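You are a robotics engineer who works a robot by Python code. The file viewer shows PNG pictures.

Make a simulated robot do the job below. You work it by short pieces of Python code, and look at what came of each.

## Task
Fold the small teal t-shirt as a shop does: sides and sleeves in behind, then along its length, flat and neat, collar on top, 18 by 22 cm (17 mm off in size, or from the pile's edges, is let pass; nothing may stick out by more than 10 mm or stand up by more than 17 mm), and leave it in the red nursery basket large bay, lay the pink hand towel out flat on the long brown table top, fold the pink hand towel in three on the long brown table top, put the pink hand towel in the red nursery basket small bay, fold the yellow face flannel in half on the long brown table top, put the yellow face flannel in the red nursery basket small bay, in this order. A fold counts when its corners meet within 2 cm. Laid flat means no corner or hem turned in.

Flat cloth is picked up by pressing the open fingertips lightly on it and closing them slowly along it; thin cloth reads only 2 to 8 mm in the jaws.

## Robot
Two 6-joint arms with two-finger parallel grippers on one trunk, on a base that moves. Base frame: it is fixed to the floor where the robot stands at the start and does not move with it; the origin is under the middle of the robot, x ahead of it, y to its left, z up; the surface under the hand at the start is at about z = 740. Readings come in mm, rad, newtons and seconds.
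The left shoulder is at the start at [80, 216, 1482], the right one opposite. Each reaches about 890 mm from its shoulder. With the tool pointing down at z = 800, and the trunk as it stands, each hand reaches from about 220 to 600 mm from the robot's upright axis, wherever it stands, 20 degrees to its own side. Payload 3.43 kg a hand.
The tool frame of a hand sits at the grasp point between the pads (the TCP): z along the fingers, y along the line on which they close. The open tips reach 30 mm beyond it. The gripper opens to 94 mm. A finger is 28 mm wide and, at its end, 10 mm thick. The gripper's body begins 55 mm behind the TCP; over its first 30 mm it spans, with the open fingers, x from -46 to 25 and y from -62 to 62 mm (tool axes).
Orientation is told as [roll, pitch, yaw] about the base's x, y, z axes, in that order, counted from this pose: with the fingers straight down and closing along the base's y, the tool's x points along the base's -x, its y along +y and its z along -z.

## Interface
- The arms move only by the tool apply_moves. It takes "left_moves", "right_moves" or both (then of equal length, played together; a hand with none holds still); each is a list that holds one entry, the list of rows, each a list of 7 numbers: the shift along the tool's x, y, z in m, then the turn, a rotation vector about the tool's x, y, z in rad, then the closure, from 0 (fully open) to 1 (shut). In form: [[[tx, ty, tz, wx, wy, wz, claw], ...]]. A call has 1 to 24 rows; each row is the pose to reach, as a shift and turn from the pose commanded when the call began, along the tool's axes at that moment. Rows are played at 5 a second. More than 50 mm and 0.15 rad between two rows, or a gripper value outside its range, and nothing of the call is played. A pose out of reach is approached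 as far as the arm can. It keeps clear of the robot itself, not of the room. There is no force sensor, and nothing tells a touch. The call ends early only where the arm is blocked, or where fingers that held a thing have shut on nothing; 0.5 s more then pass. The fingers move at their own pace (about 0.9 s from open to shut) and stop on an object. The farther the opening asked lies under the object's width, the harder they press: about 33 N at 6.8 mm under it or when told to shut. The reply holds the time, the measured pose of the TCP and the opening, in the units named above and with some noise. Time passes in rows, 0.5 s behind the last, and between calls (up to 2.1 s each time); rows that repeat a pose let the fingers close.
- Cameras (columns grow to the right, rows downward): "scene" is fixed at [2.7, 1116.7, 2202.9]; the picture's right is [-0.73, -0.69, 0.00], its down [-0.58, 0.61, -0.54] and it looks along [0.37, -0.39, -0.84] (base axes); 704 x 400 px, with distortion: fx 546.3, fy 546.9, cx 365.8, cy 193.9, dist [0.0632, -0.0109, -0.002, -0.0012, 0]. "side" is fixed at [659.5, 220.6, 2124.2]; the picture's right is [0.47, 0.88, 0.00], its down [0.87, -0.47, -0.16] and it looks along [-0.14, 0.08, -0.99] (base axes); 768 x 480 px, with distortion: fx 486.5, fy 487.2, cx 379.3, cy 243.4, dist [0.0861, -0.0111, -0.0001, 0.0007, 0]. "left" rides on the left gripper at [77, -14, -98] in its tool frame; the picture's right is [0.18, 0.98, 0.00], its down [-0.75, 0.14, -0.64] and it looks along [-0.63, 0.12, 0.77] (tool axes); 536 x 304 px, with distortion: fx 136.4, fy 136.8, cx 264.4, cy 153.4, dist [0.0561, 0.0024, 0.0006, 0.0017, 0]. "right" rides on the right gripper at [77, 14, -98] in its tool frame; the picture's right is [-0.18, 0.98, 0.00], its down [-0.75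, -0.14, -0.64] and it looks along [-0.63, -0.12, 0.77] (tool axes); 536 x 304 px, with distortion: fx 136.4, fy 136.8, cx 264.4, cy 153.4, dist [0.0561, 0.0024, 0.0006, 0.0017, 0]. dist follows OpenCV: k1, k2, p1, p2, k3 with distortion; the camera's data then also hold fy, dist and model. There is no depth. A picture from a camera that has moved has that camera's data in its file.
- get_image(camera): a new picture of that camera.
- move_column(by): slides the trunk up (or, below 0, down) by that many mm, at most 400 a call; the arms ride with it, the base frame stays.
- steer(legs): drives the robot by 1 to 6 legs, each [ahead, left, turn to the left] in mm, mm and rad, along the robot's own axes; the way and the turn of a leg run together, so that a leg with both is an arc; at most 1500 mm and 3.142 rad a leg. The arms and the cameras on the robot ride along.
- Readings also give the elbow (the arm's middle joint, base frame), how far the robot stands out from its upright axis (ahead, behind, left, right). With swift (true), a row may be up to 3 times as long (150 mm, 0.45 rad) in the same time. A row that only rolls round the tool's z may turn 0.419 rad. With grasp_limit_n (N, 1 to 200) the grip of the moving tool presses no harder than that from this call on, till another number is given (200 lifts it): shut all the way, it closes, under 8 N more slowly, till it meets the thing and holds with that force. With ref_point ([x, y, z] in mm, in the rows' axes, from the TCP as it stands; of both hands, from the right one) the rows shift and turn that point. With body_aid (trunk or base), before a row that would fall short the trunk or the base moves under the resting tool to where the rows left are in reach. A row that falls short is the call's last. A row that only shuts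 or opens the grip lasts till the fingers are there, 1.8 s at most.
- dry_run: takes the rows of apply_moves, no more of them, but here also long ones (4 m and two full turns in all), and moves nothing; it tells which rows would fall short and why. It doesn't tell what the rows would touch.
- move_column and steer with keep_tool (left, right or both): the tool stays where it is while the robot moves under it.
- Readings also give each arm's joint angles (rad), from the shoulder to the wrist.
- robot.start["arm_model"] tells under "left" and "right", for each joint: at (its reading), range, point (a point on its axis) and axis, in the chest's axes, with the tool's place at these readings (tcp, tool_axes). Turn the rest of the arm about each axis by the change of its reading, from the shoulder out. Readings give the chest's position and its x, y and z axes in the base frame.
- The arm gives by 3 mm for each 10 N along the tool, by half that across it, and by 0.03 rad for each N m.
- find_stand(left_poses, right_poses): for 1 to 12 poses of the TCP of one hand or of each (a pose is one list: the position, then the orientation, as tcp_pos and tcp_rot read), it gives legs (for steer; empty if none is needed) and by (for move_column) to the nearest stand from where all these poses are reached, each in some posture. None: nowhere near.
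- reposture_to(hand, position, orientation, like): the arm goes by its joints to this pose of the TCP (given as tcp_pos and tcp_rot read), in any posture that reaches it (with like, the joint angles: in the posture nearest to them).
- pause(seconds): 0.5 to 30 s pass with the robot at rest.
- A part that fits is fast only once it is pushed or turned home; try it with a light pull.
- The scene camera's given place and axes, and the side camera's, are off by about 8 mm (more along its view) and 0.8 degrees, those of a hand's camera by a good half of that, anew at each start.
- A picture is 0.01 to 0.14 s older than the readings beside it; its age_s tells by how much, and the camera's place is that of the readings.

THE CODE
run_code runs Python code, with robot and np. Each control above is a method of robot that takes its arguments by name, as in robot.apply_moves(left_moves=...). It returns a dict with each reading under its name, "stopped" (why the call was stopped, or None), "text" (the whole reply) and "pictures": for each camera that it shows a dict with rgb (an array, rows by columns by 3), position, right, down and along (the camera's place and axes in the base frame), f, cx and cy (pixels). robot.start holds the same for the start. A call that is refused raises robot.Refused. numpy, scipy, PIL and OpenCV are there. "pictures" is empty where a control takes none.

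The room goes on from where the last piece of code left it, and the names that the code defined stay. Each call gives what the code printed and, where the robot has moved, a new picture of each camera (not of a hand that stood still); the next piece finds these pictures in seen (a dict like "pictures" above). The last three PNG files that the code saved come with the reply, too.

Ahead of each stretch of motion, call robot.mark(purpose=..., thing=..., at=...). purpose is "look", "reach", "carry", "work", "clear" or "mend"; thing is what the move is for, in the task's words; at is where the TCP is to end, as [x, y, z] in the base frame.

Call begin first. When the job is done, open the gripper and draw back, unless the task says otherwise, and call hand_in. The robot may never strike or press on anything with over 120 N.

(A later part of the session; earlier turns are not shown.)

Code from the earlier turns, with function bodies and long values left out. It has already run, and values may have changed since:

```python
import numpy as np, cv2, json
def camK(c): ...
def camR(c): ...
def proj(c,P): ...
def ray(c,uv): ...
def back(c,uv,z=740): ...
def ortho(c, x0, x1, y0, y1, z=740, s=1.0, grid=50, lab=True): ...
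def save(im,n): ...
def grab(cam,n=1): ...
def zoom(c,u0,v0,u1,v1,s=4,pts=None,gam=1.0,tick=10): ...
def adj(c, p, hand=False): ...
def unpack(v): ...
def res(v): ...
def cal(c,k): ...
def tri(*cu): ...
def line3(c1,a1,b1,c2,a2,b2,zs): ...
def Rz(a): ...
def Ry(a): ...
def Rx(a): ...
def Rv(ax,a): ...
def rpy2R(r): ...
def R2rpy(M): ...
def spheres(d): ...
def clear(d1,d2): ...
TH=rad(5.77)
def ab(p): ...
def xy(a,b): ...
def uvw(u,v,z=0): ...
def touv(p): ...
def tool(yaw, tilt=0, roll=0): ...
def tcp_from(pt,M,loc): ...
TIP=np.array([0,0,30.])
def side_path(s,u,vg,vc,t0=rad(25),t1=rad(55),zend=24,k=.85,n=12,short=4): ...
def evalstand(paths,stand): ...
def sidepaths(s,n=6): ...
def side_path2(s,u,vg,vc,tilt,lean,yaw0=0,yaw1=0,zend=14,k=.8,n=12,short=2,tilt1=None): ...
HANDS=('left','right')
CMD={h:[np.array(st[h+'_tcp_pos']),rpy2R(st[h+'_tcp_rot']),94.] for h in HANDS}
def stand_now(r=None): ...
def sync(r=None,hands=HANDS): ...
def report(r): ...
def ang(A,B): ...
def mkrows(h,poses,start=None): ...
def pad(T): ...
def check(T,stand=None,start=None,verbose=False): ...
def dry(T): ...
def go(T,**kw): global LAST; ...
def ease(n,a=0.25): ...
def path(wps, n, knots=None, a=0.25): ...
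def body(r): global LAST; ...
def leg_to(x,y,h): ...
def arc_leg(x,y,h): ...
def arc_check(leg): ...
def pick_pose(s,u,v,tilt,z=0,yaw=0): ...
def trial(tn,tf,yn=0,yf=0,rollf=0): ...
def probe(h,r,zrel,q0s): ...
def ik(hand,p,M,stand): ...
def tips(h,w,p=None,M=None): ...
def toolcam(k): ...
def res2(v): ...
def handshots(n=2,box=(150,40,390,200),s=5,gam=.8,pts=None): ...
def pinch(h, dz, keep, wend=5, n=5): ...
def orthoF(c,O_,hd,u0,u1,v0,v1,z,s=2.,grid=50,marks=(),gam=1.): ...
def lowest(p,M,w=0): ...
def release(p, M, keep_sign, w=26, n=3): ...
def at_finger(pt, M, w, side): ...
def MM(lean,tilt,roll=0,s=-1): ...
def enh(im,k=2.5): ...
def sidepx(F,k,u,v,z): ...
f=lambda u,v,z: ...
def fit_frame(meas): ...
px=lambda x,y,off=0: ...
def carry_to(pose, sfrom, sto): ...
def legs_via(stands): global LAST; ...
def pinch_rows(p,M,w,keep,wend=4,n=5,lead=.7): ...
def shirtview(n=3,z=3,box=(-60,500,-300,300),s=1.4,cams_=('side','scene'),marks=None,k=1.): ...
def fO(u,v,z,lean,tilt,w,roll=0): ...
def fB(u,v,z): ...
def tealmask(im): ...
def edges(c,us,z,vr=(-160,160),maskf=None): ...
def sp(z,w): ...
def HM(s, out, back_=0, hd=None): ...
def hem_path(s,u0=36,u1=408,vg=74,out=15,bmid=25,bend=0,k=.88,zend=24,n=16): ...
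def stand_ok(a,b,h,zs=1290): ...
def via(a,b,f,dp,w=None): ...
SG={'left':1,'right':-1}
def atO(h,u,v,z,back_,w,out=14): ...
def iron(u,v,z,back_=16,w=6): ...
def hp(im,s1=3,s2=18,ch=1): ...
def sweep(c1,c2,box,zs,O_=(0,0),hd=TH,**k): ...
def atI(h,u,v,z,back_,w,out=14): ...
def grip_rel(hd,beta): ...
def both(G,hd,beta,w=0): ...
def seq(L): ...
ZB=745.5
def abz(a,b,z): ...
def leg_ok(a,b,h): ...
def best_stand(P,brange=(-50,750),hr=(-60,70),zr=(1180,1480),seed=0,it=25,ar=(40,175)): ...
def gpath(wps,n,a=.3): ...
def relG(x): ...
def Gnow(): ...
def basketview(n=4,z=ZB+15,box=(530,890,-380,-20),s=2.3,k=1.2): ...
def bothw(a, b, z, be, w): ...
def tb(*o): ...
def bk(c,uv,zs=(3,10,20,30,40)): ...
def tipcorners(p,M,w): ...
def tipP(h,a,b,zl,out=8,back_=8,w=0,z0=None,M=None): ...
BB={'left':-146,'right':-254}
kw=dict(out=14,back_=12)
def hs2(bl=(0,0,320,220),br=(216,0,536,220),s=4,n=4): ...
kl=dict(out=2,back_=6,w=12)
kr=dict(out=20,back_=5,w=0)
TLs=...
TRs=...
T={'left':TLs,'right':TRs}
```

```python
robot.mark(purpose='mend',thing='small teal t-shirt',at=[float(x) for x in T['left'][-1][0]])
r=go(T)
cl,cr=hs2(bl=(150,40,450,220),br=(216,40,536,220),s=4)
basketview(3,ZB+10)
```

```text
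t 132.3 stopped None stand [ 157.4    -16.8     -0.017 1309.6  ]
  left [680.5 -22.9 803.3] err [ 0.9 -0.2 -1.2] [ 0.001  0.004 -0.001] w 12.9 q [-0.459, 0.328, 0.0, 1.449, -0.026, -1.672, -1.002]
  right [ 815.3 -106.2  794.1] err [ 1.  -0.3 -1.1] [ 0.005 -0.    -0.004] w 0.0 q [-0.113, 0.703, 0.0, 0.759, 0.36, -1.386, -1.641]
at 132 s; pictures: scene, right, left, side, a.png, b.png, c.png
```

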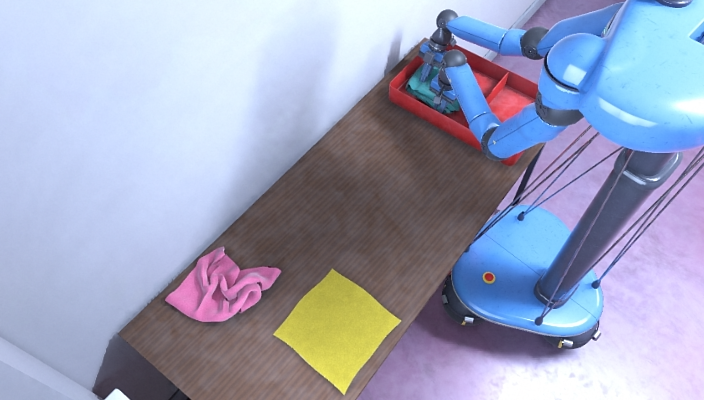

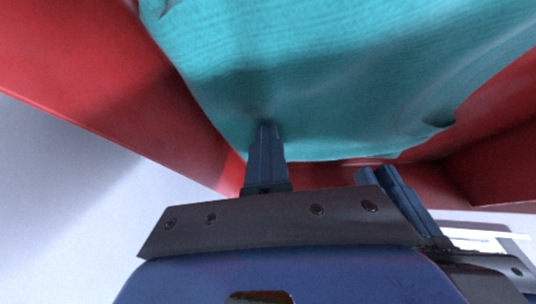

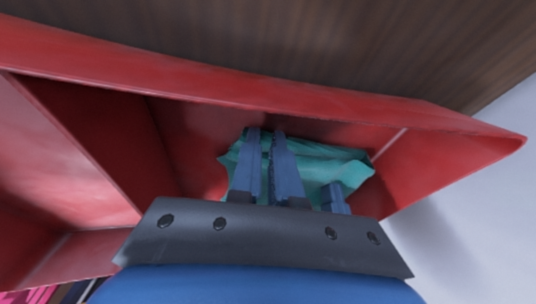

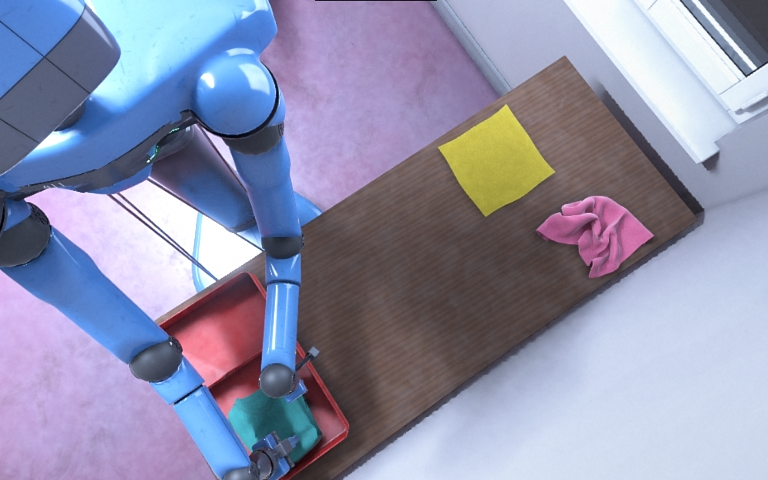

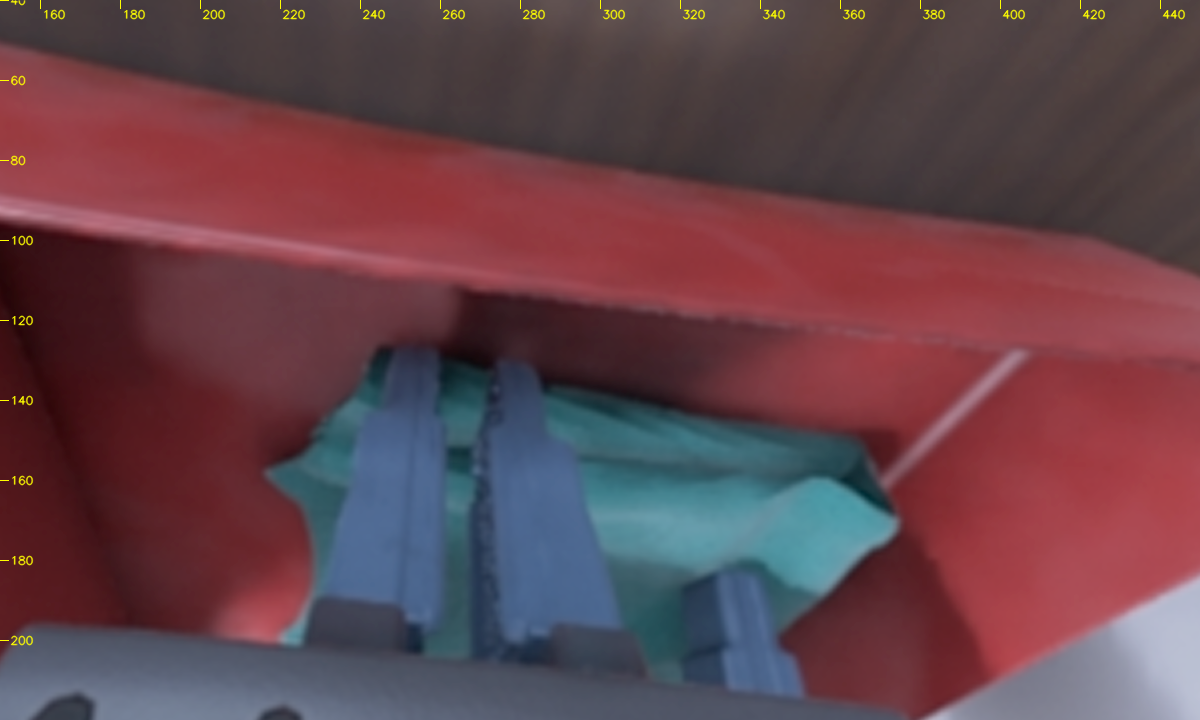

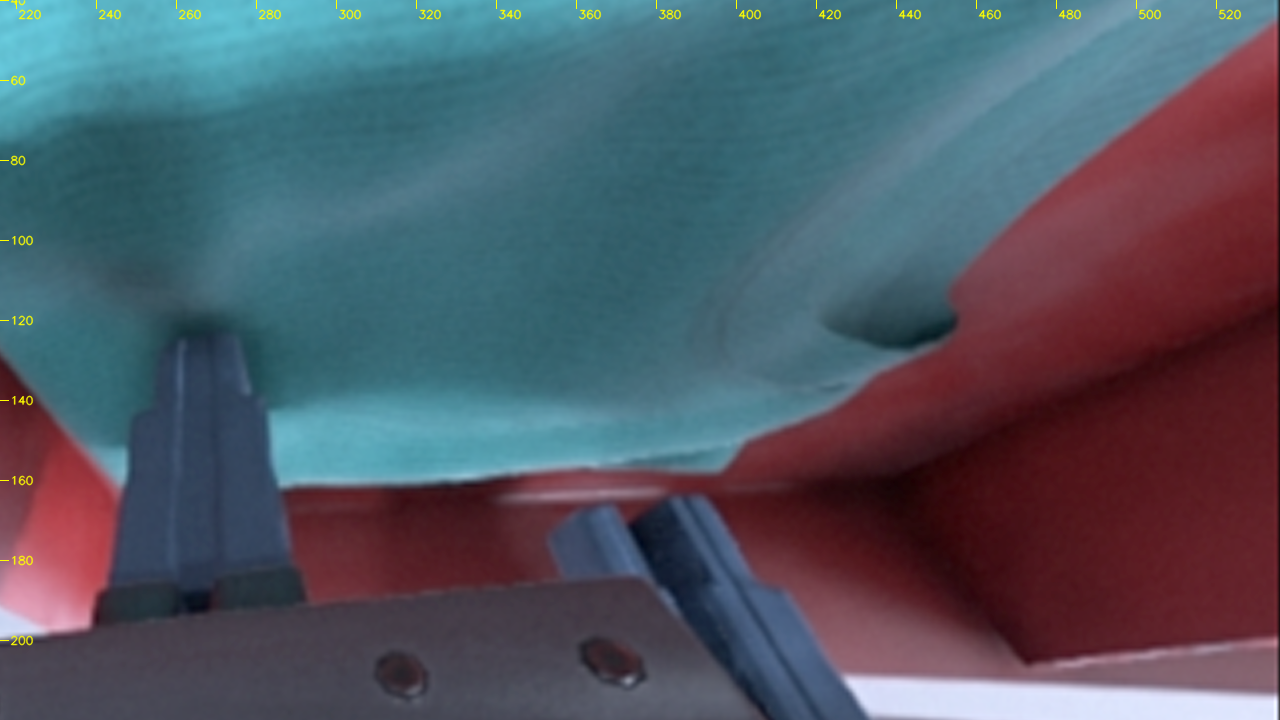

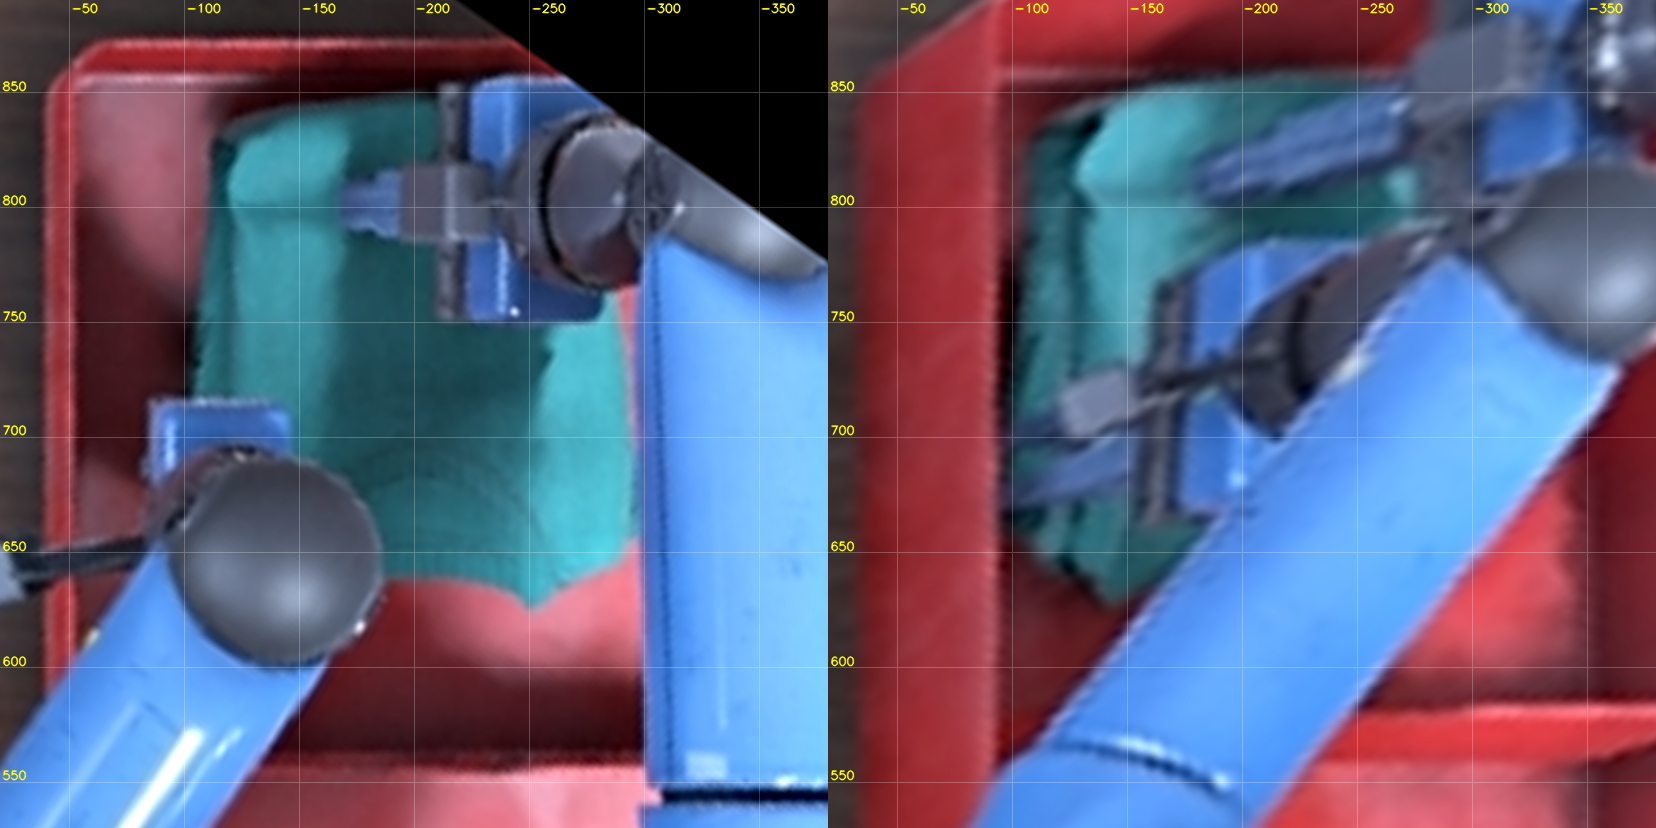

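```python
TLs=[tipP('left',677,-93,17,**kl),tipP('left',677,-96,11,**kl),tipP('left',678,-102,8.5,**kl),tipP('left',679,-109,7.5,**kl),tipP('left',680,-116,7,**kl)]
TRs=[tipP('right',802,-177,z_,**kr) for z_ in (14,13,13,13,13)]
T={'left':TLs,'right':TRs}
robot.mark(purpose='mend',thing='small teal t-shirt',at=[float(x) for x in T['left'][-1][0]])
r=go(T)
cl,cr=hs2(bl=(180,70,420,210),br=(300,90,480,210),s=6)
basketview(3,ZB+10)
```

```text
t 133.8 stopped None stand [ 157.6    -16.8     -0.017 1309.6  ]
  left [686.2 -46.8 784.3] err [ 1.2 -0.5 -0.2] [ 0.001  0.004 -0.003] w 12.1 q [-0.497, 0.374, 0.0, 1.319, -0.031, -1.592, -0.962]
  right [ 814.5 -106.2  791.3] err [ 0.2 -0.3 -0.9] [ 0.005 -0.    -0.004] w 0.0 q [-0.113, 0.702, 0.0, 0.752, 0.36, -1.379, -1.642]
at 134 s; pictures: scene, left, side, a.png, b.png, c.png
```

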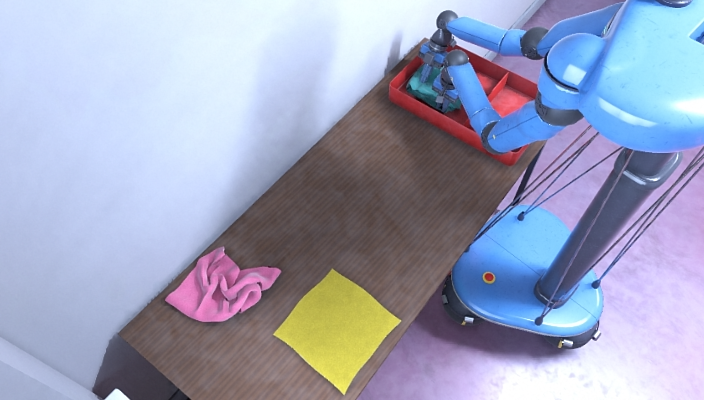

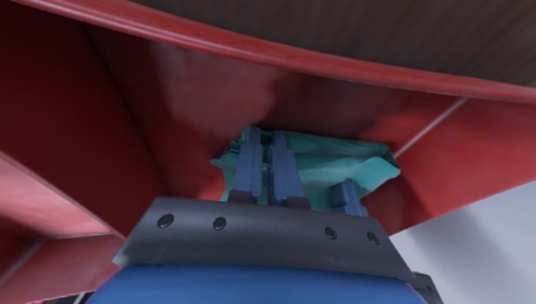

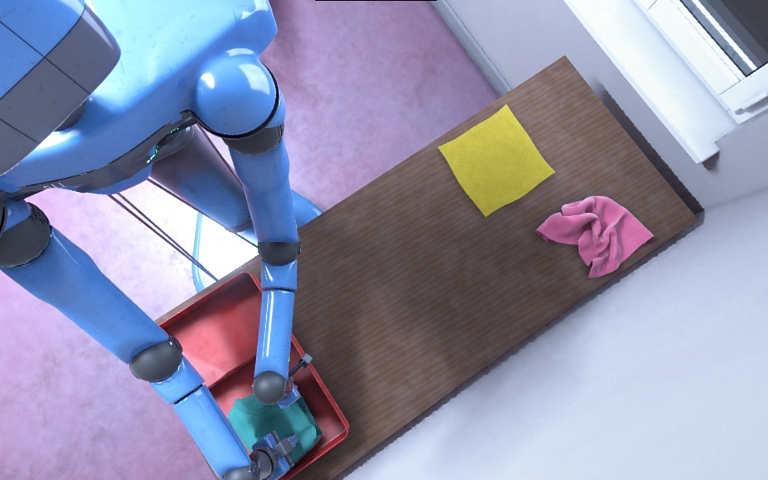

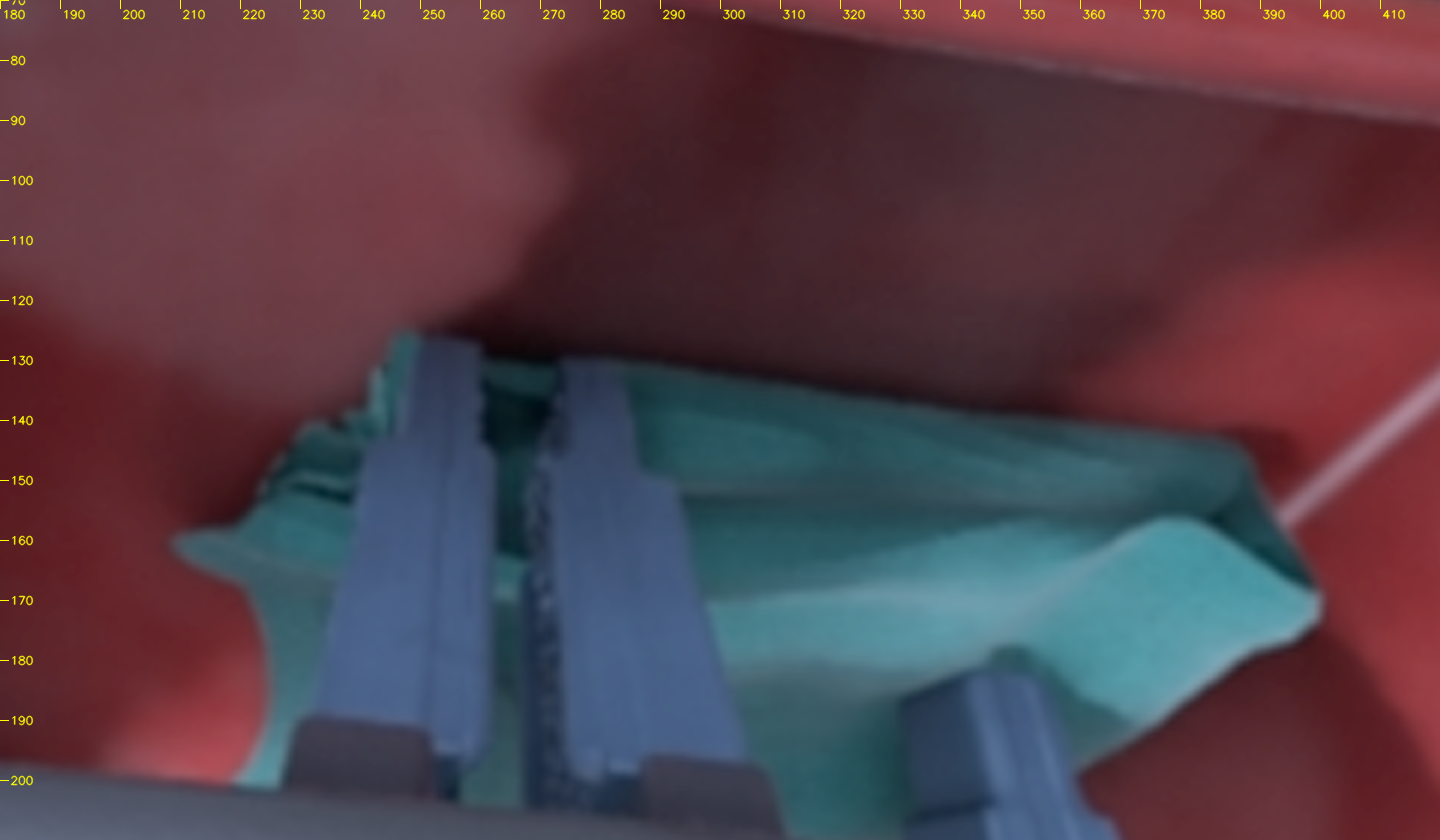

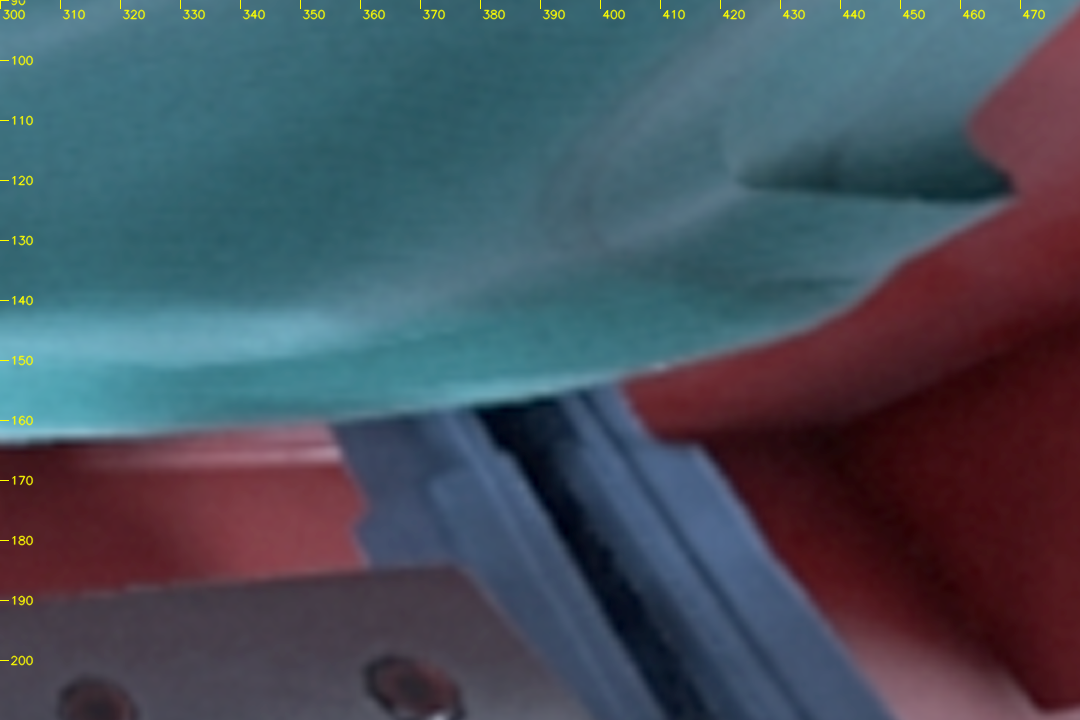

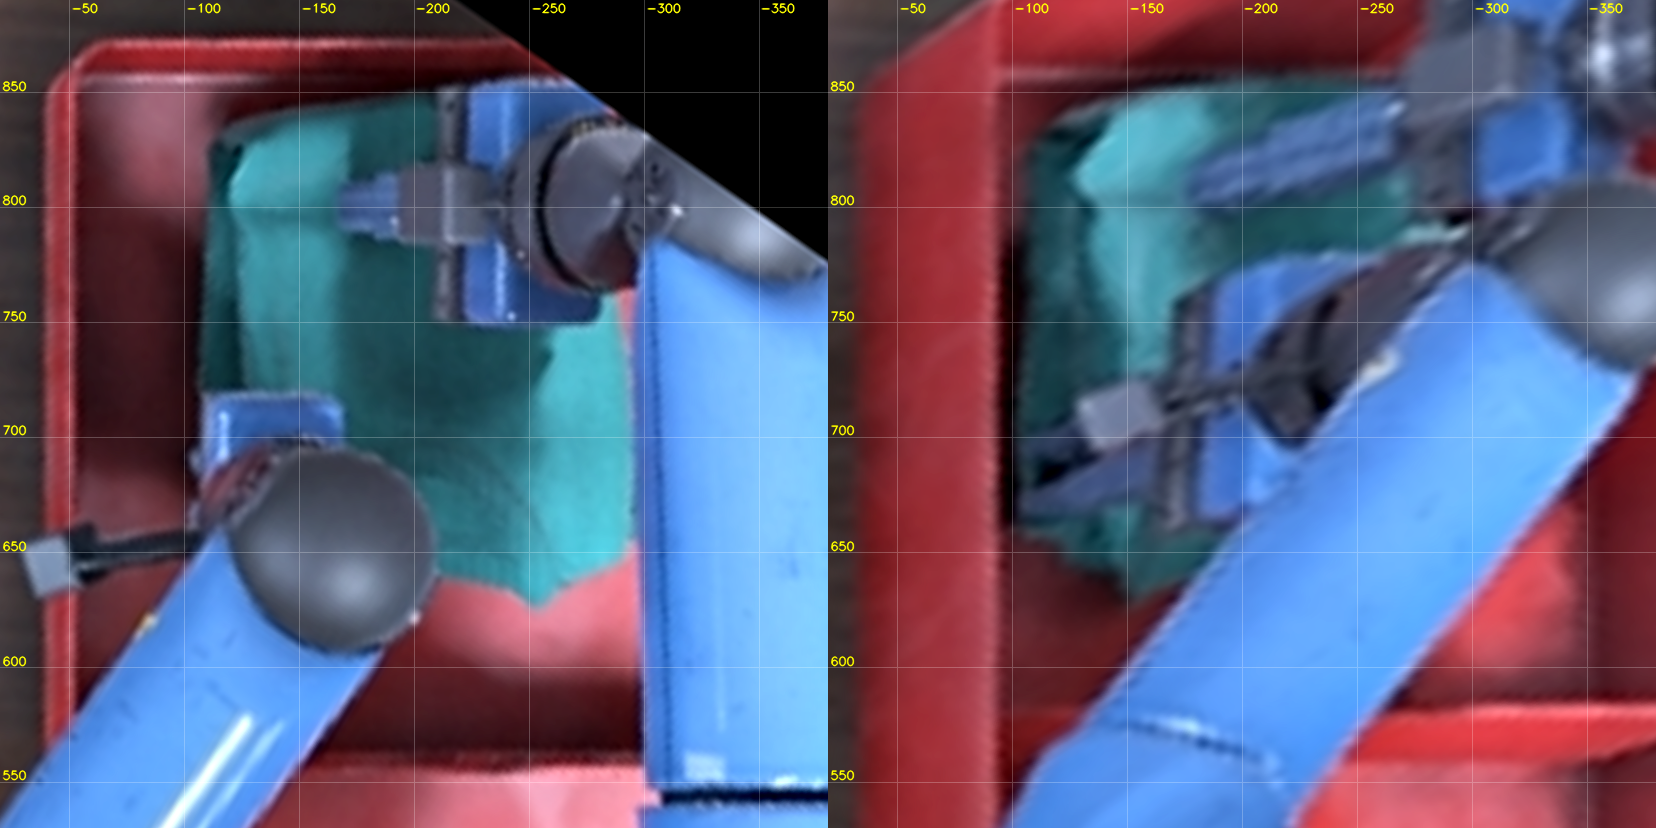

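```python
cs=cal(grab('side',6),'side'); cc=cal(grab('scene',6),'scene')
print('L collar tip',tb((cl,(208.5,161)),(cr,(469.5,121.5))))
for uv in [(246,125.3),(266,130),(290,131),(320,135.5),(350,140),(385,143.5)]: print(uv,bk(cl,uv,(0,3,6,10)))
for uv in [(231,141),(242,132),(224,152),(229,150),(219,157)]: print(uv,bk(cl,uv,(3,10,15,20,30)))
save(zoom(cl,195,110,315,185,12,gam=0.65),'a.png')
save(zoom(cc,400,50,480,130,12,gam=0.7),'b.png')
```

```text
L collar tip (array([ 622.8, -155. ]), np.float64(8.3), [np.float64(0.5), np.float64(1.1)])
(246, 125.3) [(0, ([661, -108],)), (3, ([661, -106],)), (6, ([661, -104],)), (10, ([661, -102],))]
(266, 130) [(0, ([683, -111],)), (3, ([682, -109],)), (6, ([681, -107],)), (10, ([680, -105],))]
(290, 131) [(0, ([709, -109],)), (3, ([708, -107],)), (6, ([706, -105],)), (10, ([705, -103],))]
(320, 135.5) [(0, ([746, -111],)), (3, ([744, -109],)), (6, ([741, -107],)), (10, ([738, -105],))]
(350, 140) [(0, ([786, -113],)), (3, ([782, -111],)), (6, ([779, -109],)), (10, ([775, -107],))]
(385, 143.5) [(0, ([833, -113],)), (3, ([829, -111],)), (6, ([825, -110],)), (10, ([819, -107],))]
(231, 141) [(3, ([647, -127],)), (10, ([647, -122],)), (15, ([648, -118],)), (20, ([648, -114],)), (30, ([649, -107],))]
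(242, 132) [(3, ([658, -115],)), (10, ([657, -110],)), (15, ([657, -107],)), (20, ([657, -103],)), (30, ([657, -97],))]
(224, 152) [(3, ([640, -144],)), (10, ([640, -138],)), (15, ([641, -133],)), (20, ([642, -129],)), (30, ([643, -120],))]
(229, 150) [(3, ([645, -140],)), (10, ([646, -134],)), (15, ([646, -130],)), (20, ([646, -125],)), (30, ([647, -117],))]
(219, 157) [(3, ([634, -152],)), (10, ([635, -146],)), (15, ([636, -141],)), (20, ([637, -136],)), (30, ([639, -126],))]
at 134 s; pictures: a.png, b.png
```

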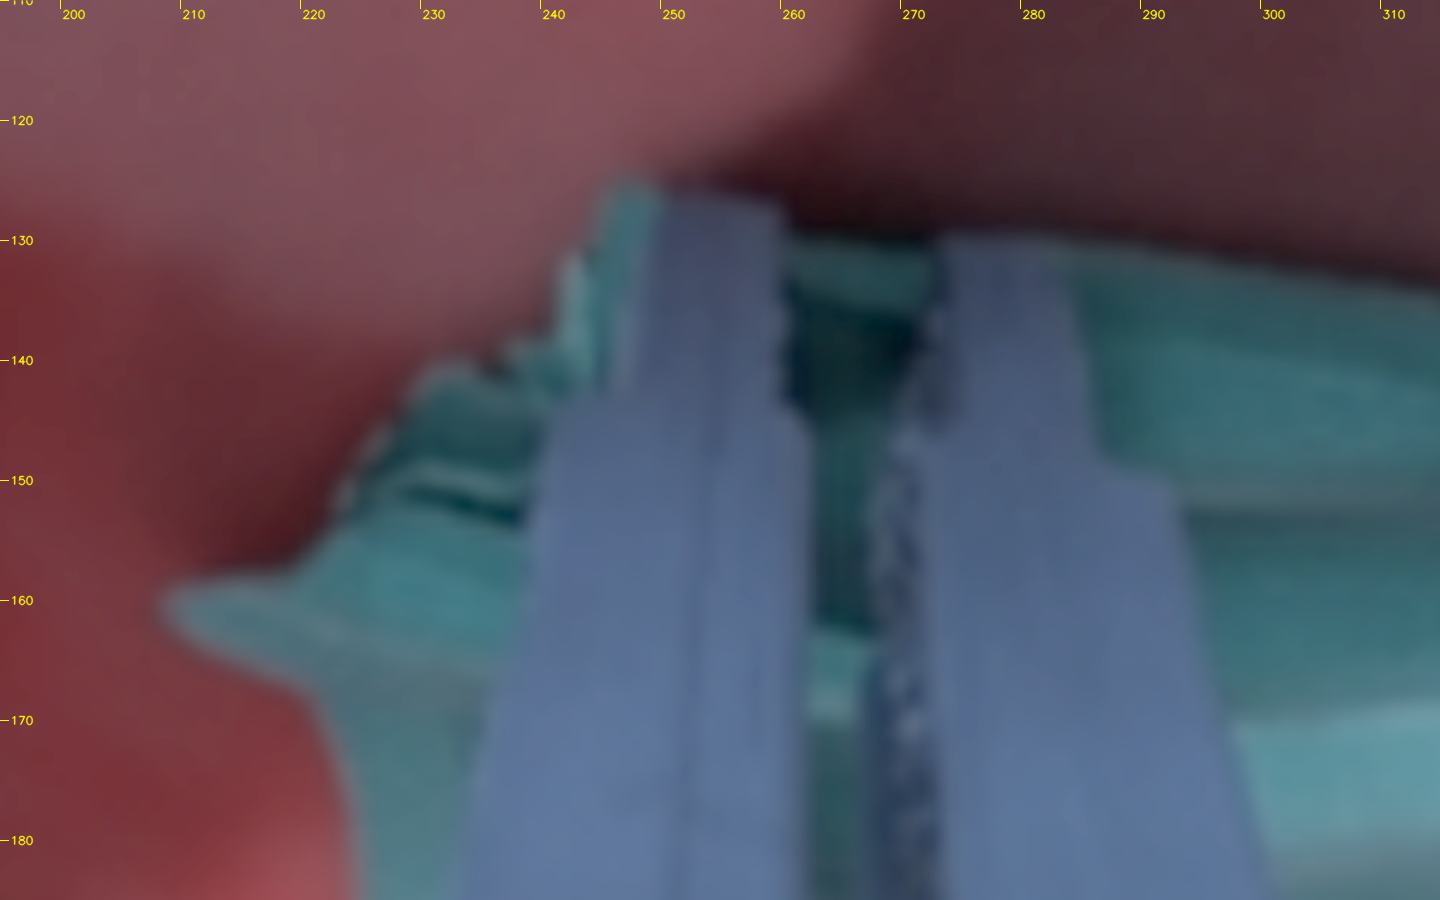

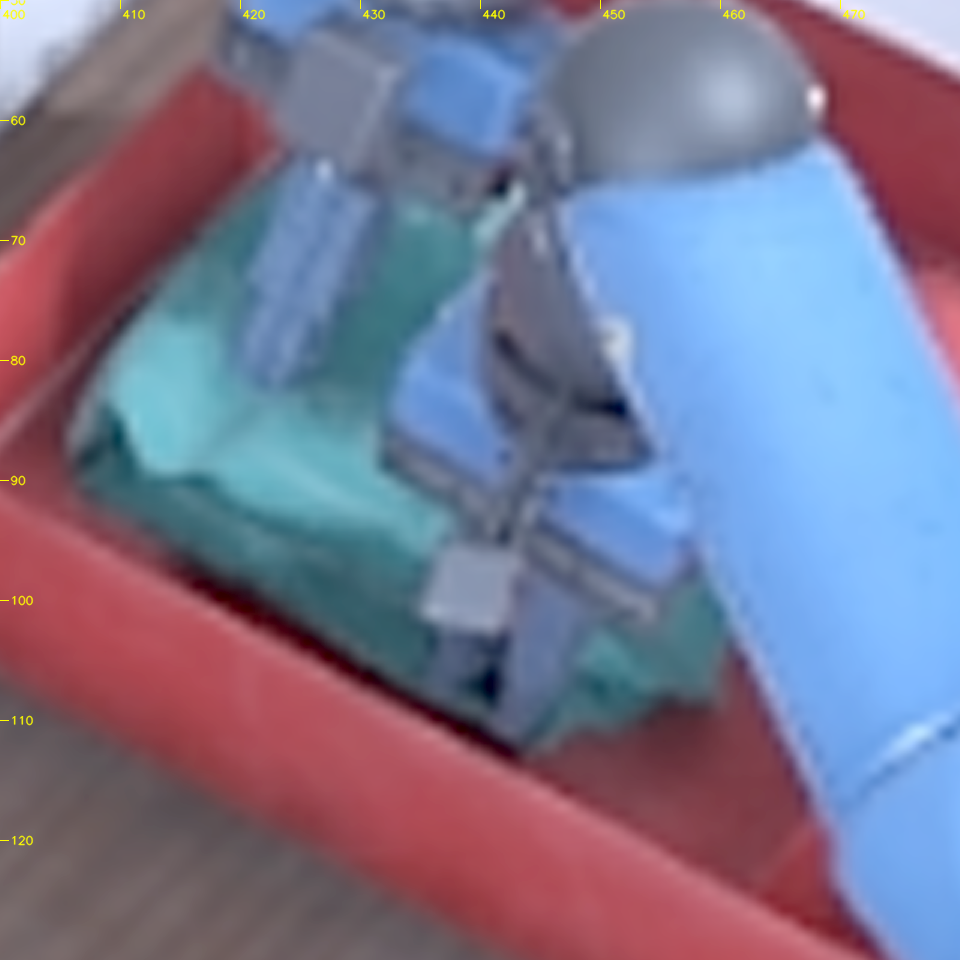

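```python
TLs=[tipP('left',680,-119,5.5,**kl),tipP('left',680,-121,3.5,**kl),tipP('left',680,-121,2.0,**kl)]
TRs=[tipP('right',802,-177,z_,**kr) for z_ in (11,9,7.5)]
T={'left':TLs,'right':TRs}
robot.mark(purpose='mend',thing='small teal t-shirt',at=[float(x) for x in T['left'][-1][0]])
r=go(T)
cl,cr=hs2(bl=(180,70,420,210),br=(200,40,500,210),s=5)
```

```text
t 134.8 stopped None stand [ 156.9    -16.5     -0.017 1309.7  ]
  left [686.5 -52.  780.5] err [ 1.  -0.7  1. ] [ 0.001  0.004 -0.003] w 11.9 q [-0.506, 0.384, 0.0, 1.292, -0.031, -1.574, -0.953]
  right [ 814.9 -106.   786.7] err [ 0.6 -0.1 -0. ] [ 0.005 -0.    -0.004] w 0.0 q [-0.113, 0.712, 0.0, 0.717, 0.363, -1.354, -1.651]
at 135 s; pictures: scene, right, left, side, a.png, b.png
```

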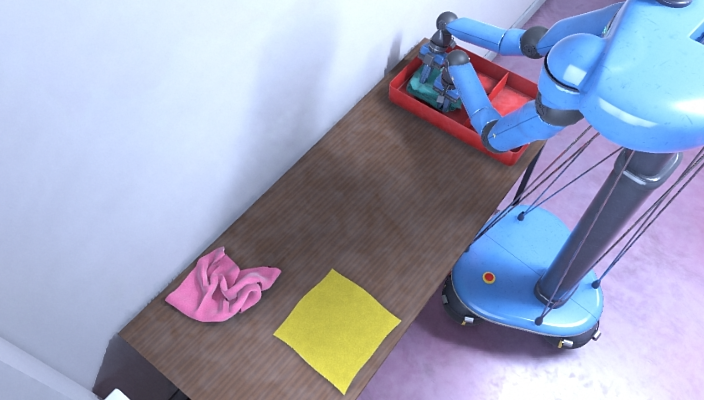

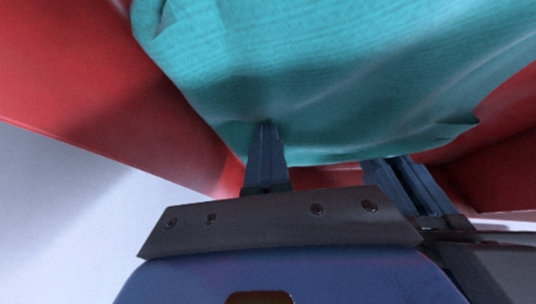

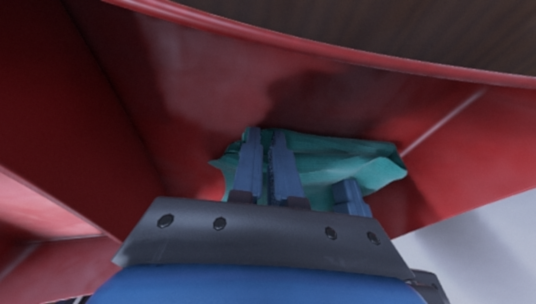

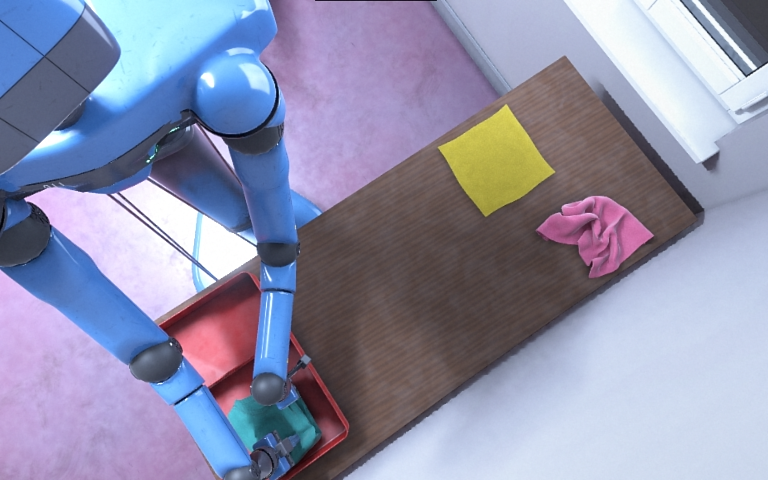

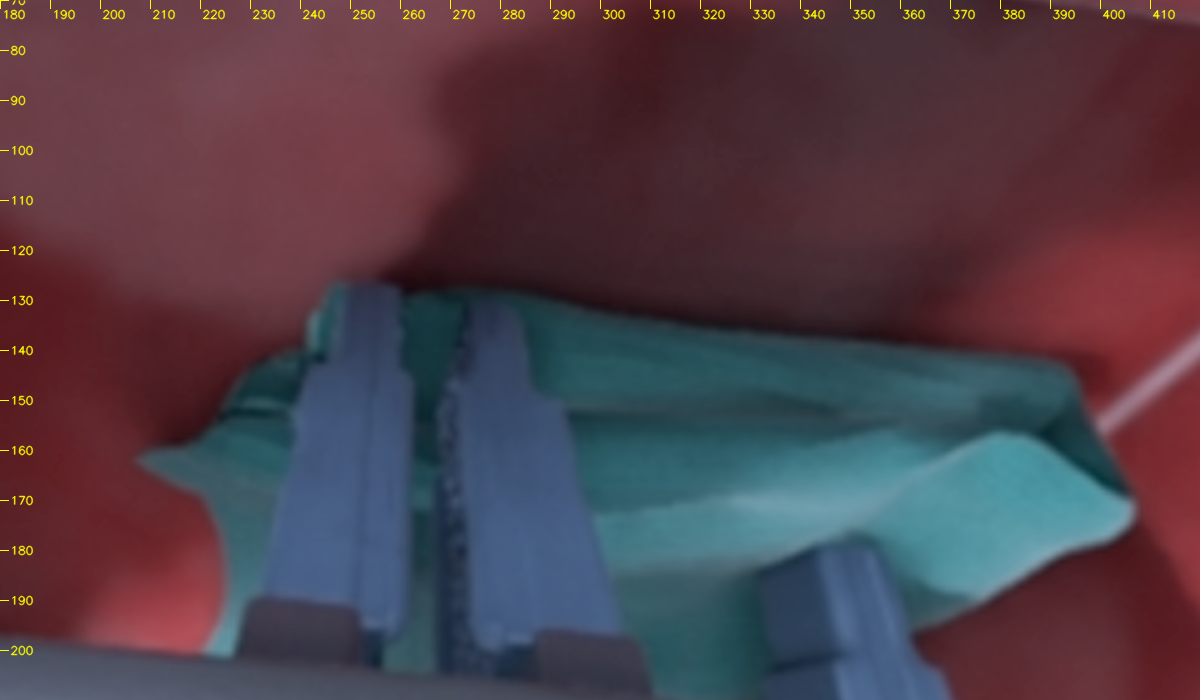

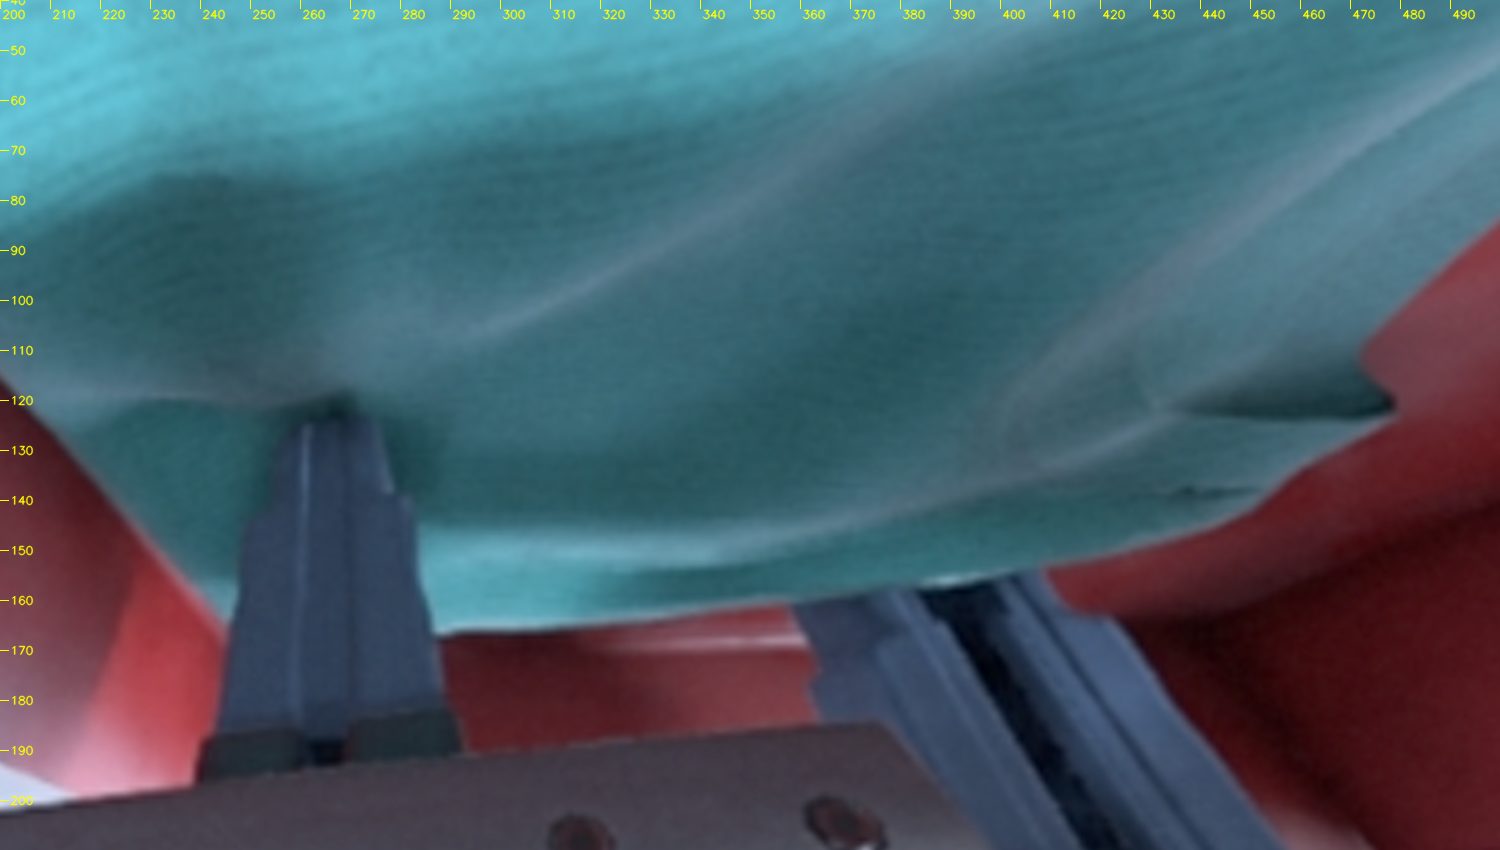

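```python
TLs=[tipP('left',a_,-120.5,1.5,**kl) for a_ in (678,674,669,666)]
TRs=[tipP('right',802,-177,8,**kr) for _ in range(4)]
T={'left':TLs,'right':TRs}
robot.mark(purpose='mend',thing='small teal t-shirt',at=[float(x) for x in T['left'][-1][0]])
r=go(T)
cl,cr=hs2(bl=(180,70,440,210),br=(100,0,536,210),s=4)
basketview(3,ZB+10)
```

```text
t 136.0 stopped None stand [ 157.3    -16.8     -0.017 1309.6  ]
  left [673.6 -52.8 780.1] err [ 2.1 -0.6  1.1] [-0.002 -0.    -0.001] w 11.7 q [-0.52, 0.347, 0.0, 1.346, -0.033, -1.588, -0.937]
  right [ 814.9 -106.3  786.9] err [ 0.6 -0.4 -0.3] [ 0.005 -0.    -0.004] w 0.0 q [-0.113, 0.712, 0.0, 0.721, 0.363, -1.358, -1.651]
at 136 s; pictures: scene, left, side, a.png, b.png, c.png
```

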